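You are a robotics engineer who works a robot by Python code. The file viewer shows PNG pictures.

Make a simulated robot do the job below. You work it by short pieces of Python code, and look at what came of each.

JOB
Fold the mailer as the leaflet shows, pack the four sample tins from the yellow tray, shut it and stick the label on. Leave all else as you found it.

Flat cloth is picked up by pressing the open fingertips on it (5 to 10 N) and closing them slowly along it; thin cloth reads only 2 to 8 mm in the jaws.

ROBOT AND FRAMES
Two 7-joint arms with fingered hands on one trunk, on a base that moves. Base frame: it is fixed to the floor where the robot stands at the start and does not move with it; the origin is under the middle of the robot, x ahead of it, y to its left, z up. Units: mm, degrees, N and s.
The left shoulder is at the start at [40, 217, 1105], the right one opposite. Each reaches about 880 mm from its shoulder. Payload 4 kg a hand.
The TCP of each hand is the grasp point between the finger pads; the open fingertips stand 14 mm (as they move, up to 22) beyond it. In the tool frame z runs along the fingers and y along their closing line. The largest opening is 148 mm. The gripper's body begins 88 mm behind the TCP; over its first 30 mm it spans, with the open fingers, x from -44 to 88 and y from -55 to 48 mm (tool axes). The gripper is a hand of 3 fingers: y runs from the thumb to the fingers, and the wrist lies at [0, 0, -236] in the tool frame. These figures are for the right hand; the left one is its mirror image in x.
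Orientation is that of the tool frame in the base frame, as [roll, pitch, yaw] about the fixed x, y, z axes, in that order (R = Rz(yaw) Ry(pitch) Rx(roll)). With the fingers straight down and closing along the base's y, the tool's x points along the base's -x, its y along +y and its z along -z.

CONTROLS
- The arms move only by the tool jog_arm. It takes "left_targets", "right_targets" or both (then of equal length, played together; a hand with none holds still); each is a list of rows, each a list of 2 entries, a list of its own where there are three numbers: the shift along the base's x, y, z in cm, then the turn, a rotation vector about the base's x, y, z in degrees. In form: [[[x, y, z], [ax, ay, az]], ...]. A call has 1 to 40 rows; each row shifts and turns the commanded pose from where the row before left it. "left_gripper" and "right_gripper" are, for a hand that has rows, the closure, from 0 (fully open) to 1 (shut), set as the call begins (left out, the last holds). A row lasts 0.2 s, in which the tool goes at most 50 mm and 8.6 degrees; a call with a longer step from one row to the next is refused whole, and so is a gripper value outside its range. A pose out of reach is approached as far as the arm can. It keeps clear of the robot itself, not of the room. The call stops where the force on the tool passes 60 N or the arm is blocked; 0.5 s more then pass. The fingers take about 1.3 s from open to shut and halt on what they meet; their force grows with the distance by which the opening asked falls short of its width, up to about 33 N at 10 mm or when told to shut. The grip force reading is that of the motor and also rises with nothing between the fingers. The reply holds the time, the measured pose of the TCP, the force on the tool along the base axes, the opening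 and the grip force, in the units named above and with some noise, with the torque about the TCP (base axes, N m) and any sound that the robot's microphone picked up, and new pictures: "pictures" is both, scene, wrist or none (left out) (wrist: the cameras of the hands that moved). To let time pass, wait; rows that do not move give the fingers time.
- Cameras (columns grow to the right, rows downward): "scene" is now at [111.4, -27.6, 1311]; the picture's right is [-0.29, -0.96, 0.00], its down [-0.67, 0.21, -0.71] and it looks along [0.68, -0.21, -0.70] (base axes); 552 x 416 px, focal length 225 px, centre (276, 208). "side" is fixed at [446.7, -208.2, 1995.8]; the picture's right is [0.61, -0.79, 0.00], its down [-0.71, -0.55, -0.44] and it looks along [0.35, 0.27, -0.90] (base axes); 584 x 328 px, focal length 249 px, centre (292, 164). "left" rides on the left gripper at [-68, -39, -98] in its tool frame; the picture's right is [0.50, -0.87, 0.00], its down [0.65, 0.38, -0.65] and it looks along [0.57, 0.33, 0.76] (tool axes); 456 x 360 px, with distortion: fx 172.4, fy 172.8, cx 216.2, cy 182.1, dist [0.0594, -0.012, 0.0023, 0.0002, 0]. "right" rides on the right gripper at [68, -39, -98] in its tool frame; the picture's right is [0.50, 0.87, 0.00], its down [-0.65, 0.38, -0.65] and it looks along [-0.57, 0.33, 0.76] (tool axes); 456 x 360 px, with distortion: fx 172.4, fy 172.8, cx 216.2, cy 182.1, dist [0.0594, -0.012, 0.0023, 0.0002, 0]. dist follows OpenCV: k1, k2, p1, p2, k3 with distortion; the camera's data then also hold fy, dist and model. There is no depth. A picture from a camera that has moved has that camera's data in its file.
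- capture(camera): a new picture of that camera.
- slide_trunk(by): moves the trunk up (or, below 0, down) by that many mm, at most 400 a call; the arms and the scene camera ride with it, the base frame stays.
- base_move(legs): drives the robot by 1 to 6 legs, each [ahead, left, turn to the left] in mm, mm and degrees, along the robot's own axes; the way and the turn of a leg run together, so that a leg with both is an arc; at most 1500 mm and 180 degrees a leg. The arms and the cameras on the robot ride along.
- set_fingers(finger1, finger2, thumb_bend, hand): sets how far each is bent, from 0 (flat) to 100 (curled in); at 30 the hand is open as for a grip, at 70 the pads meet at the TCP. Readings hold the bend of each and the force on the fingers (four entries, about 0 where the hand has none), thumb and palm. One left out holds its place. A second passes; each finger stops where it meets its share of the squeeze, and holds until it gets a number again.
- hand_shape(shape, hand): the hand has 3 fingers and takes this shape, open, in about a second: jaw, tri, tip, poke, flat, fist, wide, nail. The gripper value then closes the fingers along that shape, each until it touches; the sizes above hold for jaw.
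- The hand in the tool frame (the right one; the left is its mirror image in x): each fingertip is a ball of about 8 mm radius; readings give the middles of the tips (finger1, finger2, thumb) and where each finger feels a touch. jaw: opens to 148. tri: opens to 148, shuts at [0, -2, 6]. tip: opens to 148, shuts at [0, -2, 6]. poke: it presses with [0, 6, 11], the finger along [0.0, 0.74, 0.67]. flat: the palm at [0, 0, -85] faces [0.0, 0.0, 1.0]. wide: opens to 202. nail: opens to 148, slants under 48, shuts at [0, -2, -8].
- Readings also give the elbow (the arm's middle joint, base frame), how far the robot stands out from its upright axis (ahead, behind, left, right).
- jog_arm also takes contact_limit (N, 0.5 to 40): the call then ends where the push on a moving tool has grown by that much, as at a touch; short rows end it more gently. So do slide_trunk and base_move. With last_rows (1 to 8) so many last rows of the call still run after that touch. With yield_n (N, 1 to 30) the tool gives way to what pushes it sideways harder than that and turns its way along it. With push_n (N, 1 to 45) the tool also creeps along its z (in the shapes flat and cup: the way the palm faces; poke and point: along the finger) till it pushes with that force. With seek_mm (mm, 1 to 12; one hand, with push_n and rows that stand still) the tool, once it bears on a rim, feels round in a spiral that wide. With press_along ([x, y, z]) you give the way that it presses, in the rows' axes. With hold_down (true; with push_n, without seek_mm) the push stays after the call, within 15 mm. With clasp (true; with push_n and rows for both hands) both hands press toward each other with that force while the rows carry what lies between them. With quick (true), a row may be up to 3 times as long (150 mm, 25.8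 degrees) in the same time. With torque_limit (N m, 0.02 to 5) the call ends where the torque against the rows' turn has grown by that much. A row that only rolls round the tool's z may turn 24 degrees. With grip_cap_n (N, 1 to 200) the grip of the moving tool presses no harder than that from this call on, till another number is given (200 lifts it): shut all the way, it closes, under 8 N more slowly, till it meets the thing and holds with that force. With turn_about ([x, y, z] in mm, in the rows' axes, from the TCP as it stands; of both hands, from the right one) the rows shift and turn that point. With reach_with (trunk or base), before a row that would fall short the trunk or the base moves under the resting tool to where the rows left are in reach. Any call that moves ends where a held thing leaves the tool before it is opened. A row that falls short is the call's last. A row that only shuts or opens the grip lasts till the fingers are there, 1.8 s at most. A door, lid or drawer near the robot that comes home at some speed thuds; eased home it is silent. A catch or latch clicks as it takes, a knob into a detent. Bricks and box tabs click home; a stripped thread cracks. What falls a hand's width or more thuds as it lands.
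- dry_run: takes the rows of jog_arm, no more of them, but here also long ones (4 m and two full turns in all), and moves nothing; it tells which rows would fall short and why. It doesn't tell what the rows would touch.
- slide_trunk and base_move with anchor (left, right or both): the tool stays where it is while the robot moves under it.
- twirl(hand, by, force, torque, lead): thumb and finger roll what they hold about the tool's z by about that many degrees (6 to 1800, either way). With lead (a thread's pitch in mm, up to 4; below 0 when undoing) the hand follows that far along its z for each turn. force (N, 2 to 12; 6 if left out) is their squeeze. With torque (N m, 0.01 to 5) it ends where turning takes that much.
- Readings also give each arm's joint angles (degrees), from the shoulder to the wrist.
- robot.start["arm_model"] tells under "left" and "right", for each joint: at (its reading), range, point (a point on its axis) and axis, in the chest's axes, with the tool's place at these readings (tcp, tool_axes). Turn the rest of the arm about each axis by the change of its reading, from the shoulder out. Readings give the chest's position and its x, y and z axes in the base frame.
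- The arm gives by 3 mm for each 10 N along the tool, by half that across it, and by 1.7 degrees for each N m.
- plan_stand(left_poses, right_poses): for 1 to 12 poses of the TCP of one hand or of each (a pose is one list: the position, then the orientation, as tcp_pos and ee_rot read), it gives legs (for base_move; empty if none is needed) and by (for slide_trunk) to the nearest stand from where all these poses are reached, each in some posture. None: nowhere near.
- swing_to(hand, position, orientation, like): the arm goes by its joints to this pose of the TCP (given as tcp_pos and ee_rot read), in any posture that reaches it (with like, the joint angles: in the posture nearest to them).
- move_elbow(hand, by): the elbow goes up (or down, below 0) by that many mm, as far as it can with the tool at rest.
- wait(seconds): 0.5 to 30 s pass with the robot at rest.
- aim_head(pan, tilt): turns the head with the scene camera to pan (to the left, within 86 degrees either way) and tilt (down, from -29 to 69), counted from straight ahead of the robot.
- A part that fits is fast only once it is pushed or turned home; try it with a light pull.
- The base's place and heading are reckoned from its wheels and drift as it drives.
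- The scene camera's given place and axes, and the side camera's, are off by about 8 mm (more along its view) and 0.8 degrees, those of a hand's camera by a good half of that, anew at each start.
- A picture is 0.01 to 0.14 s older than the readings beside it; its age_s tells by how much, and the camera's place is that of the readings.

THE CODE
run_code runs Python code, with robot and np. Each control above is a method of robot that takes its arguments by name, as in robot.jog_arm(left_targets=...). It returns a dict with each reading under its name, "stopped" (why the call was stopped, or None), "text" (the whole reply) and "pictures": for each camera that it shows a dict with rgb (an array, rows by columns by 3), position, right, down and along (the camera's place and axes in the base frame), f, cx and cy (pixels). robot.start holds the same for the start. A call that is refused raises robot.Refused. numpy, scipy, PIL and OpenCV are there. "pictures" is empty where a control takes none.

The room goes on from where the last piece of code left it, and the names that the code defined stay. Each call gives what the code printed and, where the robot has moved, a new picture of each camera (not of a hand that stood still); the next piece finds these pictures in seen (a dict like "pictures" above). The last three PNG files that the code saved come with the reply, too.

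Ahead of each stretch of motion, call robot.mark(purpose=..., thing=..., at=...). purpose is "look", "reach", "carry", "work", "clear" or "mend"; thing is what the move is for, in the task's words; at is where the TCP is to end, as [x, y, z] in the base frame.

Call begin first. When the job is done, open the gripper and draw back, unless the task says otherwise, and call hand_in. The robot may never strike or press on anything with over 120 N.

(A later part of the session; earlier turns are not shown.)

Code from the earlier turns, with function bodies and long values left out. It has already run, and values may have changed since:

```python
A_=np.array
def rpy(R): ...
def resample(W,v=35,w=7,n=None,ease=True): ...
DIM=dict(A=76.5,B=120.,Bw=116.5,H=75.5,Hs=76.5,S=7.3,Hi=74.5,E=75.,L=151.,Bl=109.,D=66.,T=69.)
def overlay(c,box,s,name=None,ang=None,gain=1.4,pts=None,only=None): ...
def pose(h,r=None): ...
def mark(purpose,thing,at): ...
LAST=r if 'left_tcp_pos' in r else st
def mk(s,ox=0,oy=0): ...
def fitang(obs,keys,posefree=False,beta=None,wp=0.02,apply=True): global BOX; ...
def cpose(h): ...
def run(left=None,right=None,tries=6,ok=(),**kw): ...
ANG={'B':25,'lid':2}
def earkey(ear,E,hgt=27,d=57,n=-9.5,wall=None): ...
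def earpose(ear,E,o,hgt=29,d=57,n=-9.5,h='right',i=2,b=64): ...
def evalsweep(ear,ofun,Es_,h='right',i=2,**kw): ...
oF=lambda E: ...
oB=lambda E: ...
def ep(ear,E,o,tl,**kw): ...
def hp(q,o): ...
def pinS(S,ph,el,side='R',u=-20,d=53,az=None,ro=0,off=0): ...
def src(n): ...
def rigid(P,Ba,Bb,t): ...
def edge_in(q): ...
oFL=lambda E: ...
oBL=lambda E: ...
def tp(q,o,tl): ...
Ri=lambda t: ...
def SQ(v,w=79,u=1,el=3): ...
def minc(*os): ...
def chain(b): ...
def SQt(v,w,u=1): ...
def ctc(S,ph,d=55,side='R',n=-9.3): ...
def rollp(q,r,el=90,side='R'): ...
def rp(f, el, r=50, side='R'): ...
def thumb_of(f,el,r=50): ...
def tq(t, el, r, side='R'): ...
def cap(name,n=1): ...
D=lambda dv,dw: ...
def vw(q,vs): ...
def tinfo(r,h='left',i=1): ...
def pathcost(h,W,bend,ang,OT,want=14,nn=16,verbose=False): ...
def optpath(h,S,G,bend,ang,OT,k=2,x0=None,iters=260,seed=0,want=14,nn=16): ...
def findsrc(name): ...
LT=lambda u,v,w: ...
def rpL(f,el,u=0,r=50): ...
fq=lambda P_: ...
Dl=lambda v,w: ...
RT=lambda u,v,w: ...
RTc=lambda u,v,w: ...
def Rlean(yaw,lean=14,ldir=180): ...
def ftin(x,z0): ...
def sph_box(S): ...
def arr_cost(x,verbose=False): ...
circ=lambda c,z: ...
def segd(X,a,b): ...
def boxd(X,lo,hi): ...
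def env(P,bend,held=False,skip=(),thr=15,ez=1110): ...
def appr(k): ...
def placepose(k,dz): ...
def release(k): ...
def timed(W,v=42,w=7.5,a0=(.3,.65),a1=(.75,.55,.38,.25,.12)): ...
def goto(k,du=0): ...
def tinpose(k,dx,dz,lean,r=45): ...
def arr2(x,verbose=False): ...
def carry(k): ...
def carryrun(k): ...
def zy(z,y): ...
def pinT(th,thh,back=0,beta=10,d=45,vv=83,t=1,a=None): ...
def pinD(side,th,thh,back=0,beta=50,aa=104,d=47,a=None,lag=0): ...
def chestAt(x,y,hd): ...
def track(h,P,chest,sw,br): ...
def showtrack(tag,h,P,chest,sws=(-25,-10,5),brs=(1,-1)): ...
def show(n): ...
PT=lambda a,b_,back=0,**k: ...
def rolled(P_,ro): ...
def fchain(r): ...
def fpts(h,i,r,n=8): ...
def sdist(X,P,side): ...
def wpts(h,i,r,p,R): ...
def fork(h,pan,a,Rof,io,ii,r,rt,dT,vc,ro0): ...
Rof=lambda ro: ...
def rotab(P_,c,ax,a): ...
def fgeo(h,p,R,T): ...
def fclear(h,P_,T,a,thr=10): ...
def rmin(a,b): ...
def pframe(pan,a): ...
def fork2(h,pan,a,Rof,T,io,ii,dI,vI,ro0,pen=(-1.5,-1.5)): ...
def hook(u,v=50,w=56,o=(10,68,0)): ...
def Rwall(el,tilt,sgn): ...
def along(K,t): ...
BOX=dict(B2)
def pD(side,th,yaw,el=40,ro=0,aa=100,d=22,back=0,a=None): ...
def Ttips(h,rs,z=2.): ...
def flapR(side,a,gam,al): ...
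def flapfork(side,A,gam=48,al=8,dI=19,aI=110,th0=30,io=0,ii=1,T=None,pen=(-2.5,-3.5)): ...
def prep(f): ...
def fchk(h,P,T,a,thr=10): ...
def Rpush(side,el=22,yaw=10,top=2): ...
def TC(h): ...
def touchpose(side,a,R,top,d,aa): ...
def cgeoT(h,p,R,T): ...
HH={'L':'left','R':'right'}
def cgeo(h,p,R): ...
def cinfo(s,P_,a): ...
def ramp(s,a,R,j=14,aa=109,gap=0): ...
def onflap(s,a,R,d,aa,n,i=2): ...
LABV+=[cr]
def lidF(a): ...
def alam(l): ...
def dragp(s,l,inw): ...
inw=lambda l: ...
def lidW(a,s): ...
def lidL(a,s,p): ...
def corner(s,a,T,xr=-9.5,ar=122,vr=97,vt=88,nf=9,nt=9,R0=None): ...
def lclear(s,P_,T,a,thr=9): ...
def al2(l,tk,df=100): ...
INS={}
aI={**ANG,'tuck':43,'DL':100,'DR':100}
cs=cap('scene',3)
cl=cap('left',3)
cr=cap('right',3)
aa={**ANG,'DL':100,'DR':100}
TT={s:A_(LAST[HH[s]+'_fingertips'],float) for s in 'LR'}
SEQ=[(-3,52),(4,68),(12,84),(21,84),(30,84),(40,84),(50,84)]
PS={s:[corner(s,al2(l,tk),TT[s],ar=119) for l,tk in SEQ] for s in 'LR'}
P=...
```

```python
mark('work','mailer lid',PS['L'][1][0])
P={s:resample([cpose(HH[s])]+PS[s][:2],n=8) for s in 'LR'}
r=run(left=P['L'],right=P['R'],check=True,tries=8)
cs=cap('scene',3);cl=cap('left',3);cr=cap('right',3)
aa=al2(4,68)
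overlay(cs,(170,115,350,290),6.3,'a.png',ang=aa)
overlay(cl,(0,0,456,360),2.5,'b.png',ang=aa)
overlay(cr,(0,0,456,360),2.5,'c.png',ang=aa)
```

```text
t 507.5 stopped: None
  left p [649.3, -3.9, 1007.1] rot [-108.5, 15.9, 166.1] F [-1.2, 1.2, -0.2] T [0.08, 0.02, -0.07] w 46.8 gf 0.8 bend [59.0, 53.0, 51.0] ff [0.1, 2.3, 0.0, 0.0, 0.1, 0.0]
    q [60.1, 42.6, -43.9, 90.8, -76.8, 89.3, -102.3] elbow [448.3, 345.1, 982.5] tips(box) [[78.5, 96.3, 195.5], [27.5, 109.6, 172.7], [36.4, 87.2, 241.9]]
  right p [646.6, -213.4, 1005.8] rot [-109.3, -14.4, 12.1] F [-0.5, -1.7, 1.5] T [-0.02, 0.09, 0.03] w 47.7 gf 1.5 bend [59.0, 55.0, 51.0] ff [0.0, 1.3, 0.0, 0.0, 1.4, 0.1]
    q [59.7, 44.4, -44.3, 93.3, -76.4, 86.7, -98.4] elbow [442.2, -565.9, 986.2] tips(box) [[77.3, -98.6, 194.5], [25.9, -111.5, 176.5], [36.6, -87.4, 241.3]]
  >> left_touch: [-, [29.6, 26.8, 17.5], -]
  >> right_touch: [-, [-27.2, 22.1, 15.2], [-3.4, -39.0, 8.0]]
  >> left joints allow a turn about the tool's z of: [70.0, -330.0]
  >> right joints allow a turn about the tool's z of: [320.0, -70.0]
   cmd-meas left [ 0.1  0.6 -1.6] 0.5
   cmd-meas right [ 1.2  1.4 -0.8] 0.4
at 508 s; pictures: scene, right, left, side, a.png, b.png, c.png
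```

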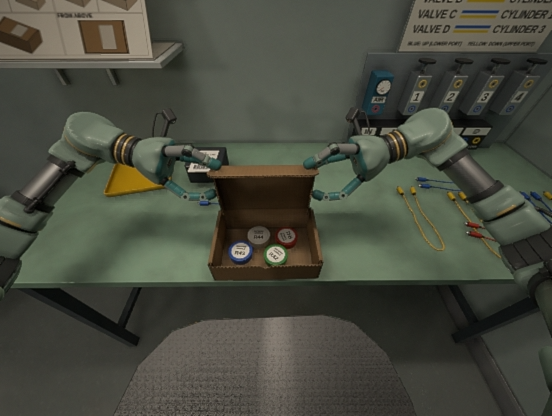

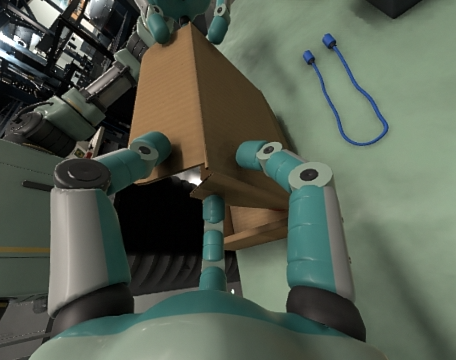

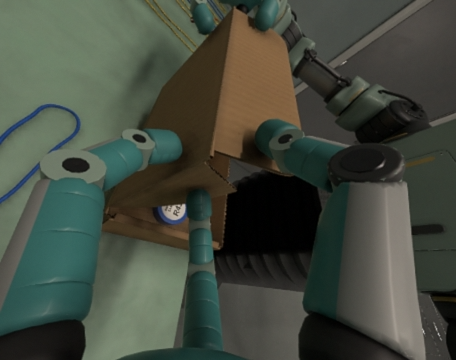

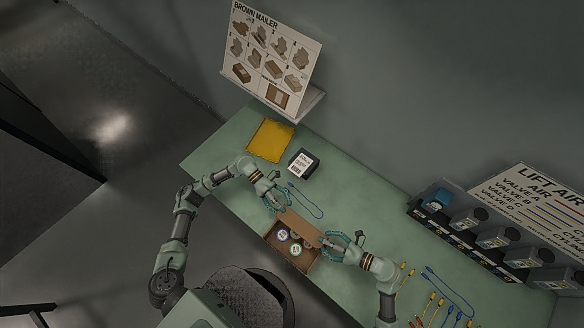

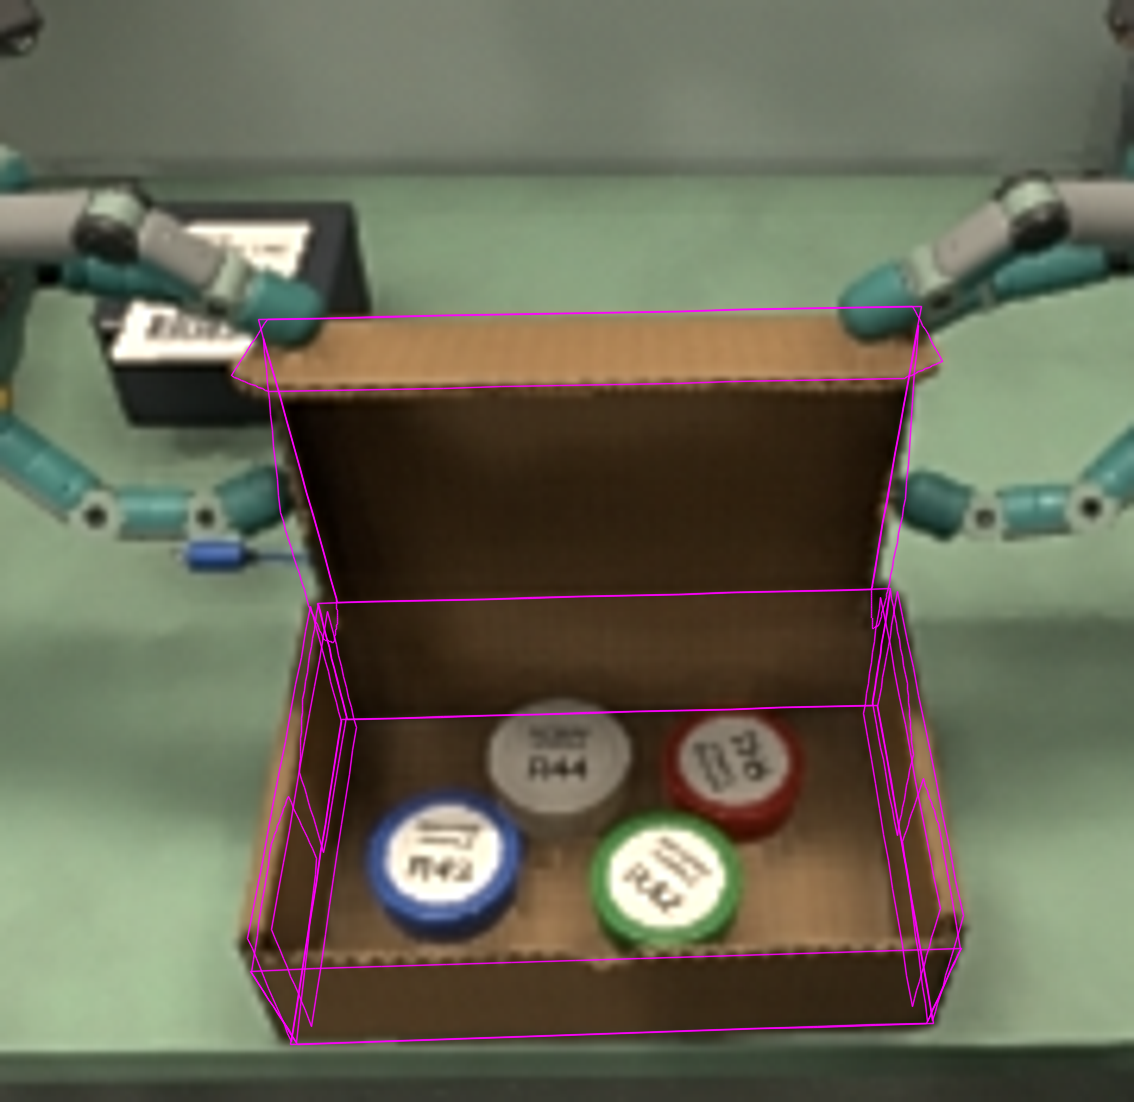

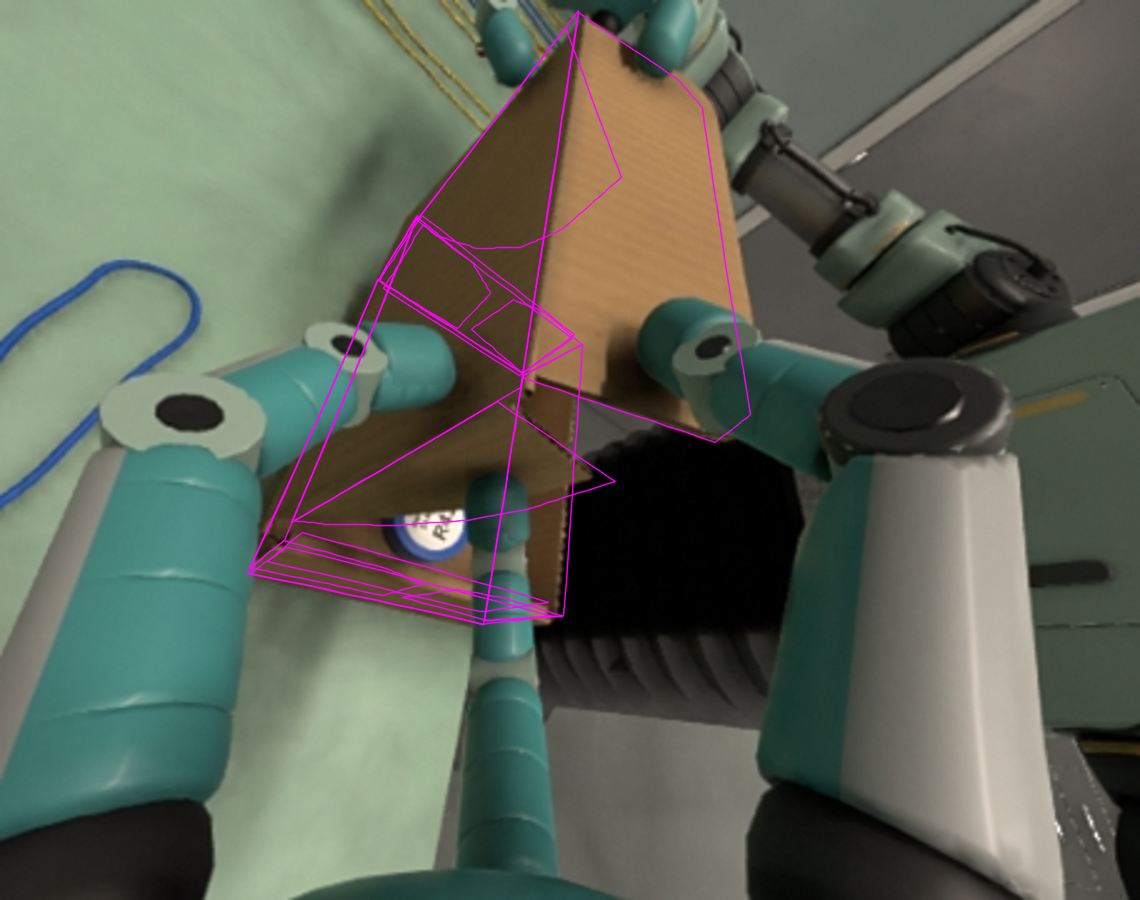

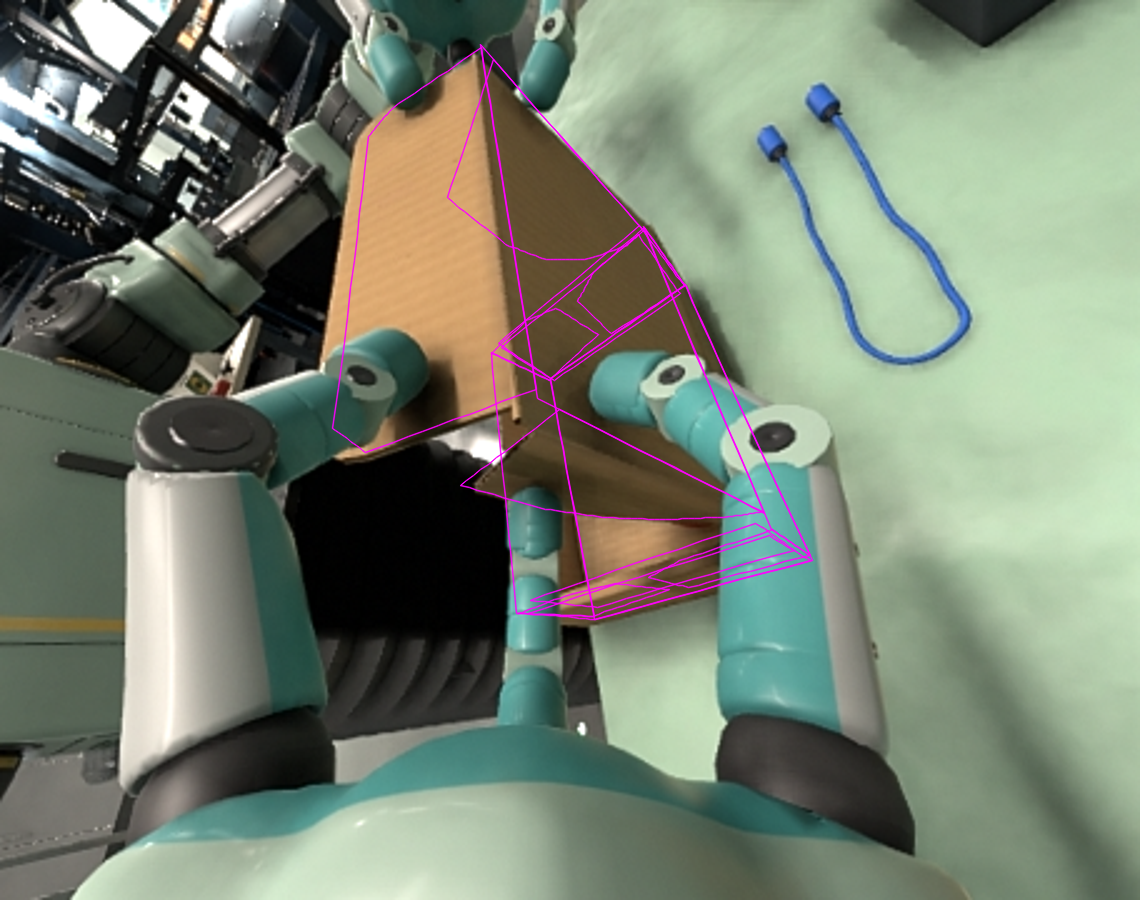

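```python
mark('work','mailer lid',PS['L'][4][0])
P={s:resample([cpose(HH[s])]+PS[s][2:5],n=13) for s in 'LR'}
r=run(left=P['L'],right=P['R'],check=True,tries=8)
cs=cap('scene',3);cl=cap('left',3);cr=cap('right',3)
aa=al2(30,84)
overlay(cs,(170,115,350,290),6.3,'a.png',ang=aa)
overlay(cl,(0,0,456,360),2.5,'b.png',ang=aa)
overlay(cr,(0,0,456,360),2.5,'c.png',ang=aa)
```

```text
t 508.5 stopped: stopped in row 2 (left hand): the held thing left the tool; the commanded pose is now the measured one
  left p [652.5, -3.2, 1006.0] rot [-108.5, 15.9, 166.0] F [-1.2, 0.7, 0.9] T [0.0, 0.01, -0.06] w 47.5 gf 0.9 bend [59.0, 51.0, 51.0] ff [0.1, 1.5, 0.0, 0.0, 0.2, 0.1]
    q [60.2, 42.6, -44.0, 90.6, -76.9, 89.4, -102.5] elbow [448.3, 345.1, 982.5] tips(box) [[81.6, 97.0, 194.4], [21.6, 112.3, 173.7], [39.6, 87.9, 240.8]]
  right p [647.0, -213.8, 1005.5] rot [-109.2, -14.4, 12.4] F [-0.1, -0.8, 1.7] T [-0.06, 0.06, 0.04] w 47.7 gf 1.5 bend [59.0, 55.0, 51.0] ff [0.0, 1.6, 0.1, 0.1, 1.3, 0.1]
    q [59.8, 44.4, -44.4, 93.2, -76.5, 86.9, -98.7] elbow [442.2, -565.9, 986.2] tips(box) [[77.7, -98.8, 194.2], [25.9, -111.8, 175.3], [36.9, -87.9, 241.1]]
  >> left_touch: [-, [39.2, 21.0, 16.3], -]
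  >> right_touch: [-, [-28.2, 22.7, 14.9], [-4.5, -39.3, 7.2]]
  >> left joints allow a turn about the tool's z of: [70.0, -330.0]
  >> right joints allow a turn about the tool's z of: [320.0, -70.0]
  >> stopped in row 2 (left hand): the held thing left the tool; the commanded pose is now the measured one
t 511.8 stopped: None
  left p [592.7, -3.0, 976.3] rot [-122.3, 51.2, 157.9] F [-1.5, 0.6, 0.0] T [0.06, 0.02, 0.03] w 47.3 gf 0.7 bend [59.0, 48.0, 51.0] ff [0.0, 1.4, 0.1, 0.1, 0.1, 0.0]
    q [44.4, 52.0, -35.4, 116.1, -82.9, 68.0, -116.9] elbow [377.8, 387.3, 951.7] tips(box) [[21.6, 96.8, 182.4], [-8.3, 113.9, 125.9], [-39.8, 87.6, 194.1]]
  right p [593.2, -211.7, 975.2] rot [-121.9, -50.4, 19.4] F [0.3, -0.8, 2.1] T [0.0, 0.07, -0.02] w 48.1 gf 2.1 bend [59.0, 55.0, 51.0] ff [0.1, 2.1, 0.1, 0.0, 2.2, 0.0]
    q [44.0, 53.4, -36.1, 117.8, -83.2, 64.6, -113.3] elbow [372.7, -603.4, 954.1] tips(box) [[23.4, -97.1, 182.1], [-6.8, -110.3, 137.2], [-37.5, -85.8, 194.4]]
  >> left_touch: [-, [44.3, 22.0, 14.6], -]
  >> right_touch: [-, [-28.5, 22.1, 15.5], [-3.1, -39.2, 8.1]]
  >> left joints allow a turn about the tool's z of: [50.0, -360.0]
  >> right joints allow a turn about the tool's z of: [290.0, -50.0]
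   cmd-meas left [ 2.7  0.2 -0.1] 0.3
   cmd-meas right [ 1.  -0.2  0.3] 0.5
at 512 s; pictures: scene, right, left, side, a.png, b.png, c.png
```

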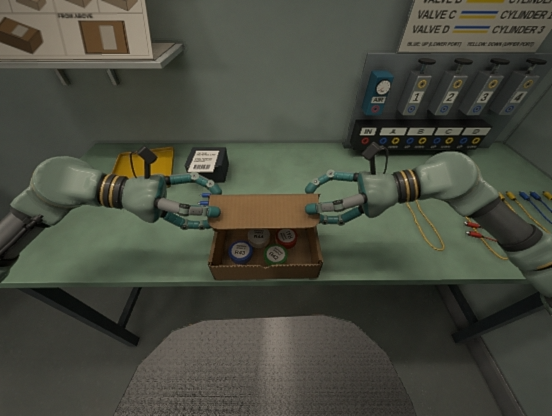

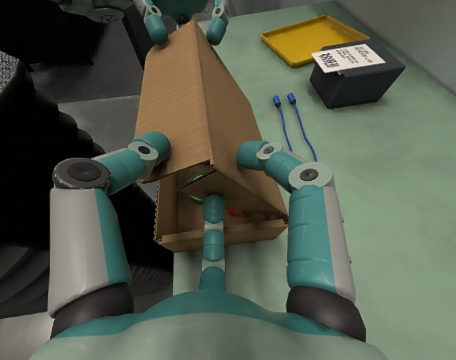

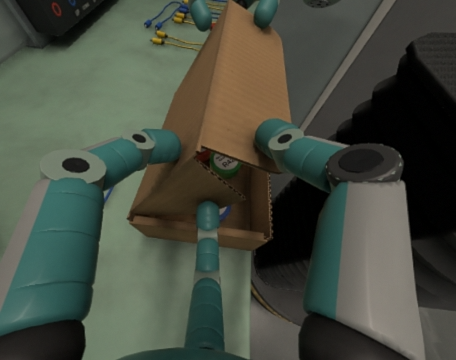

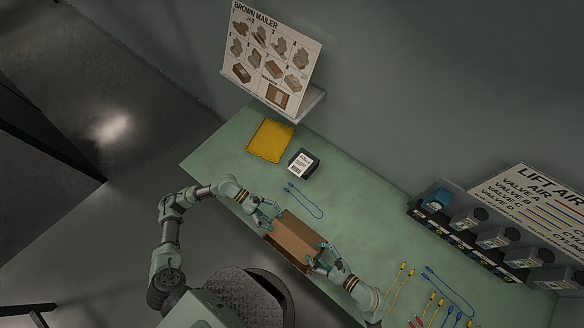

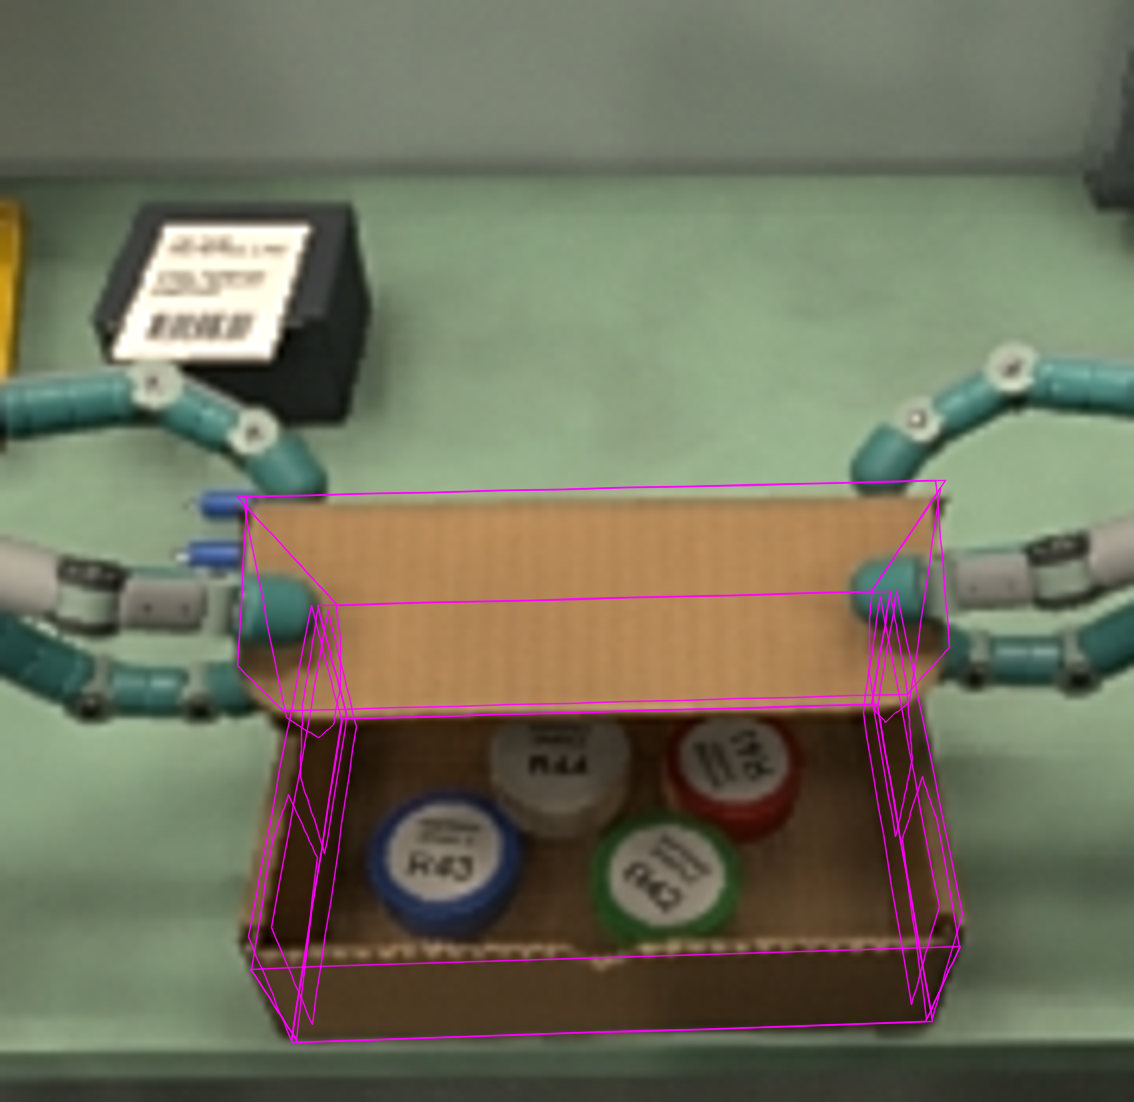

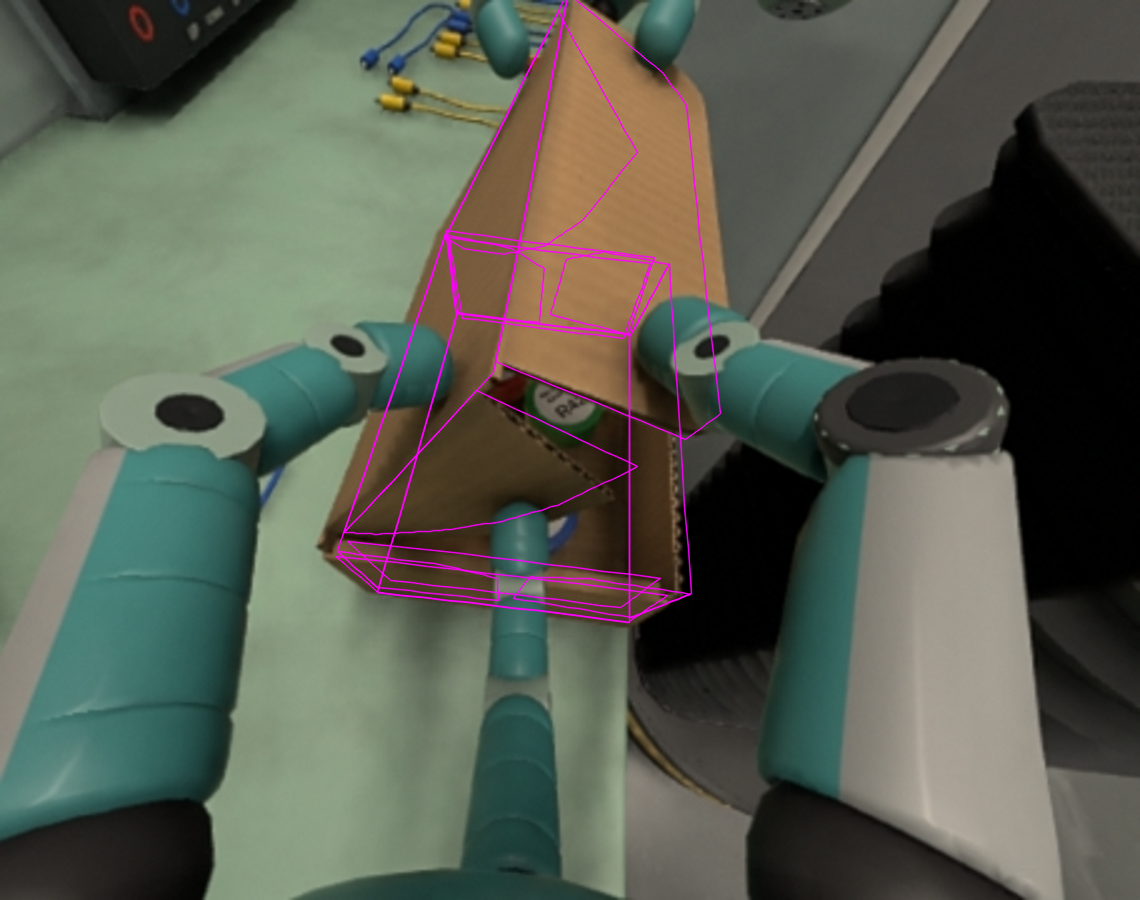

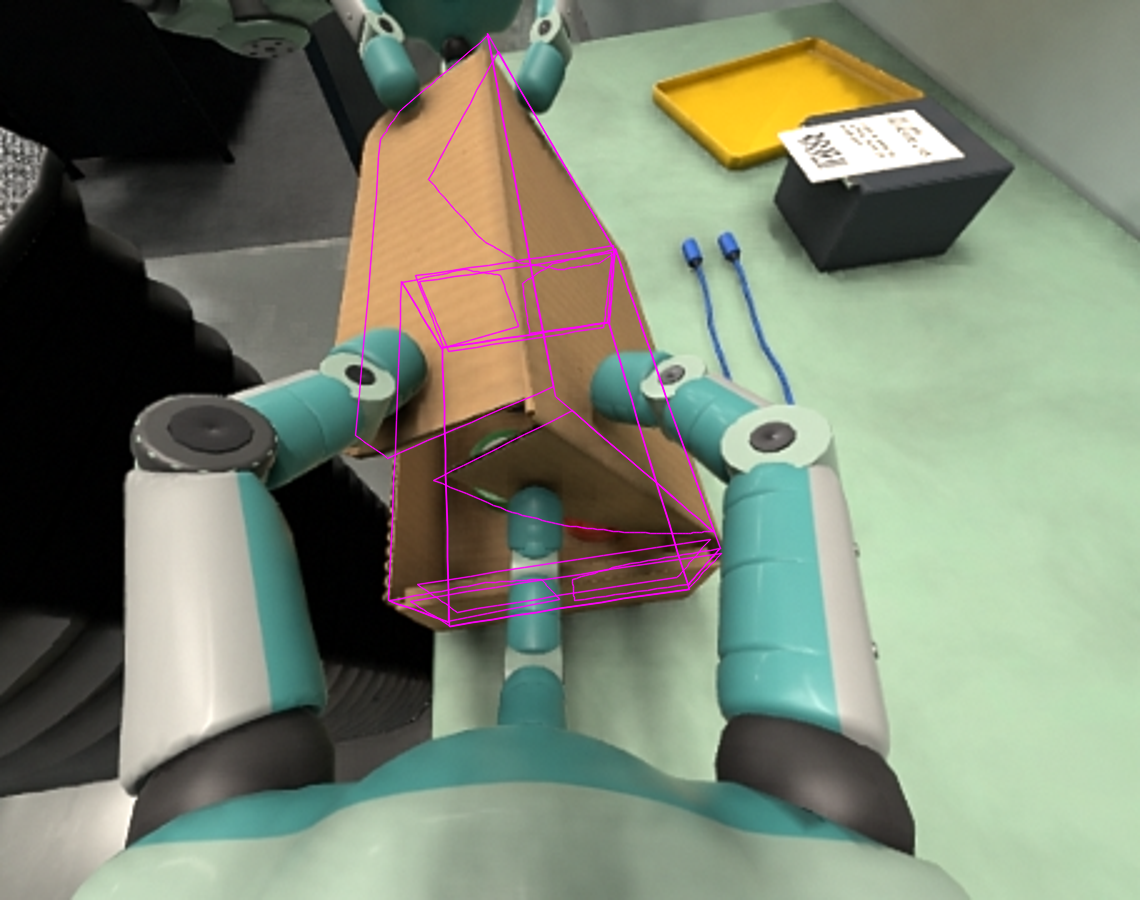

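```python
C30=(cs,cl,cr);LABV.append(cr)
overlay(cs,(195,180,335,290),8,'a.png',ang=False,gain=1.8)
overlay(cl,(116,0,336,270),4,'b.png',ang=False,gain=1.8)
overlay(cr,(116,0,336,270),4,'c.png',ang=False,gain=1.3)
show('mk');print(DIM)
```

```text
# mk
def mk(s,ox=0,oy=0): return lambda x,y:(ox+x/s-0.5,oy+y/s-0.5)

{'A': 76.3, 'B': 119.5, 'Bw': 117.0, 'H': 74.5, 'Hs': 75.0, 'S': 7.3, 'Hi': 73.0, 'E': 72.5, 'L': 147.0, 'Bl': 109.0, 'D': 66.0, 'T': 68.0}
at 512 s; pictures: a.png, b.png, c.png
```

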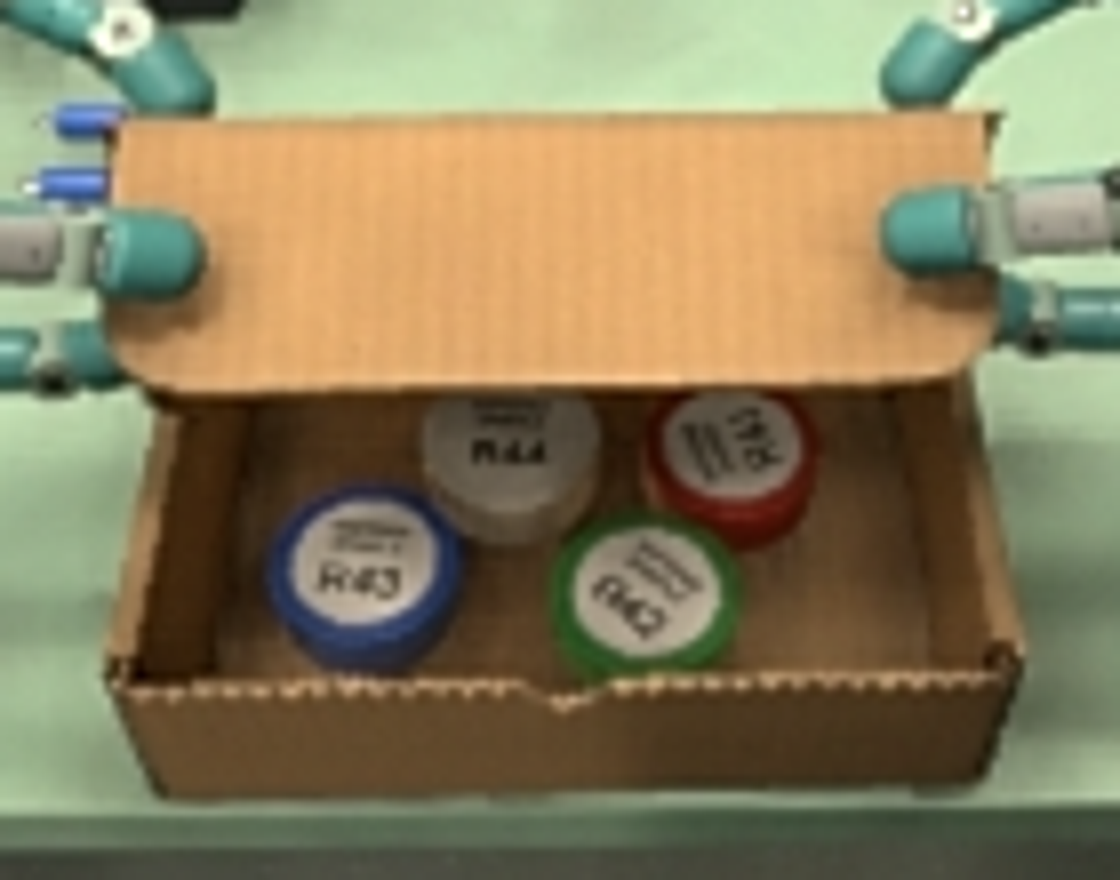

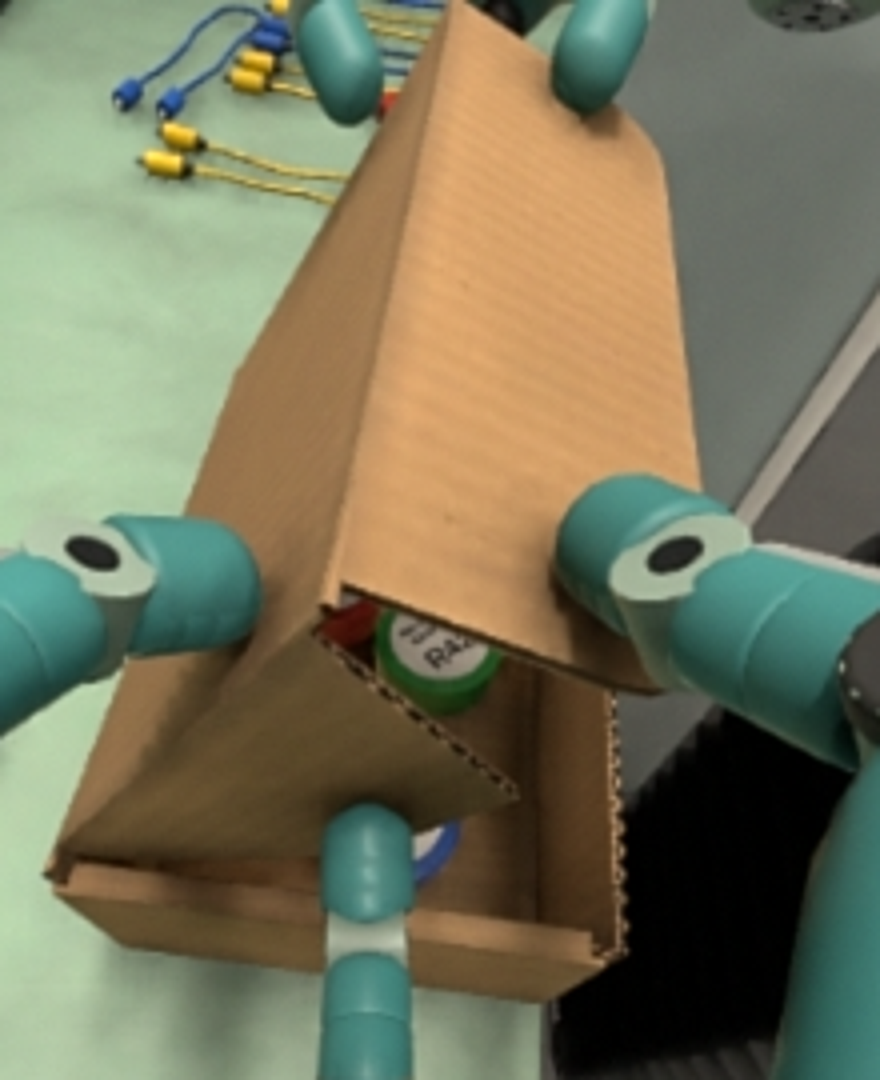

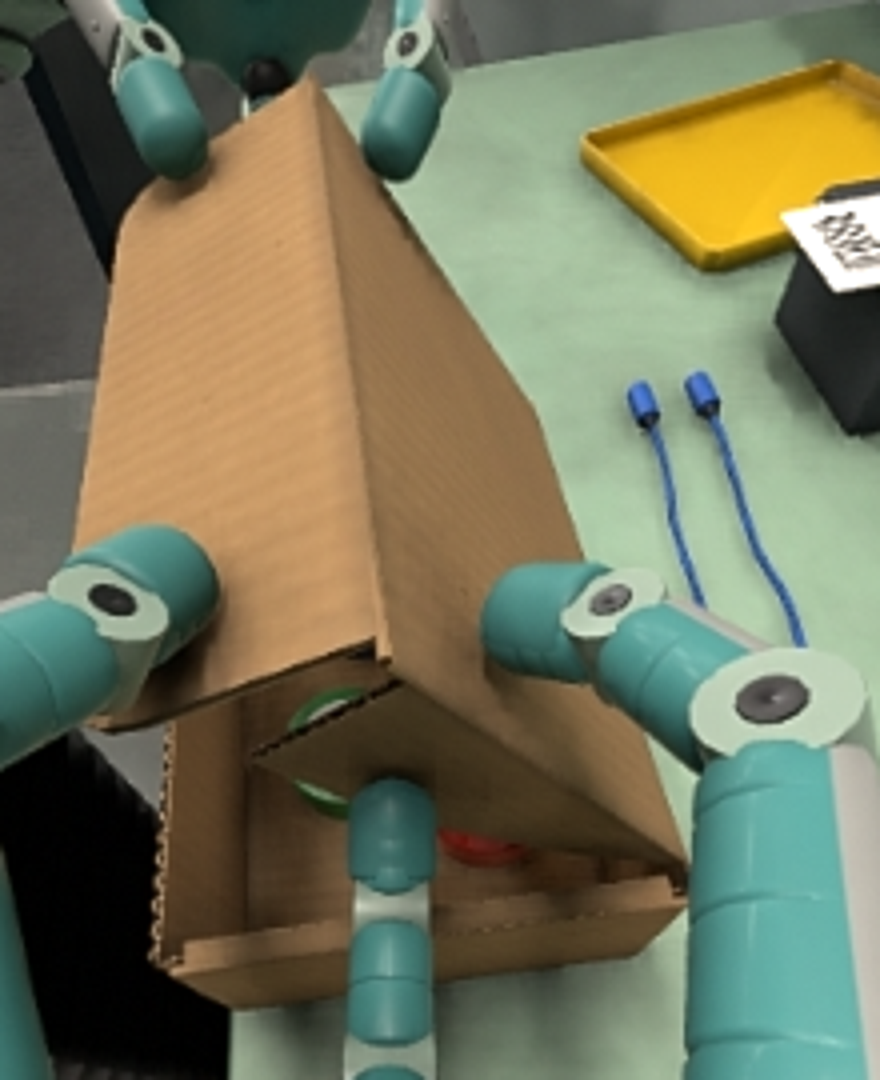

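```python
ANG.update(al2(31,82));ANG['B']=90
obs=[(cs,mk(8,195,180),{'Lf_L':(108,124),'Lf_R':(1000,114),'T_L':(178,392),'T_R':(935,380),'Ft_L':(108,690),'Ft_R':(1025,676),'C_FL':(160,797),'C_FR':(985,780),'N':(570,702)}),
(cl,mk(4,116,0),{'Lf_L':(326,607),'Lf_R':(455,0),'Df_L':(517,795),'Lh_L':(48,872),'Ft_L':(625,952),'C_FL':(548,1002),'C_BL':(128,945)}),
(cr,mk(4,116,0),{'Lf_R':(385,660),'Lf_L':(310,75),'Df_R':(255,753),'Lh_R':(688,865),'Ft_R':(152,960),'C_FR':(232,1010),'C_BR':(632,955)})]
x=fitang(obs,['B','lid','tuck','DL','DR','F'],posefree=True);print(BOX)
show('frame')
overlay(cs,(195,180,335,290),8,'a.png',gain=1.8)
overlay(cl,(116,0,336,270),4,'b.png',gain=1.8)
overlay(cr,(116,0,336,270),4,'c.png',gain=1.3)
```

```text
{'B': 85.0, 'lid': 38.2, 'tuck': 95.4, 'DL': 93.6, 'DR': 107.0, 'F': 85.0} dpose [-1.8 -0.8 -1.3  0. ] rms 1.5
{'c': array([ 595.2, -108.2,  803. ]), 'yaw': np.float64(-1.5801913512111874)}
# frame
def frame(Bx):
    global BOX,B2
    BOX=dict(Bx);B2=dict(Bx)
at 512 s; pictures: a.png, b.png, c.png
```

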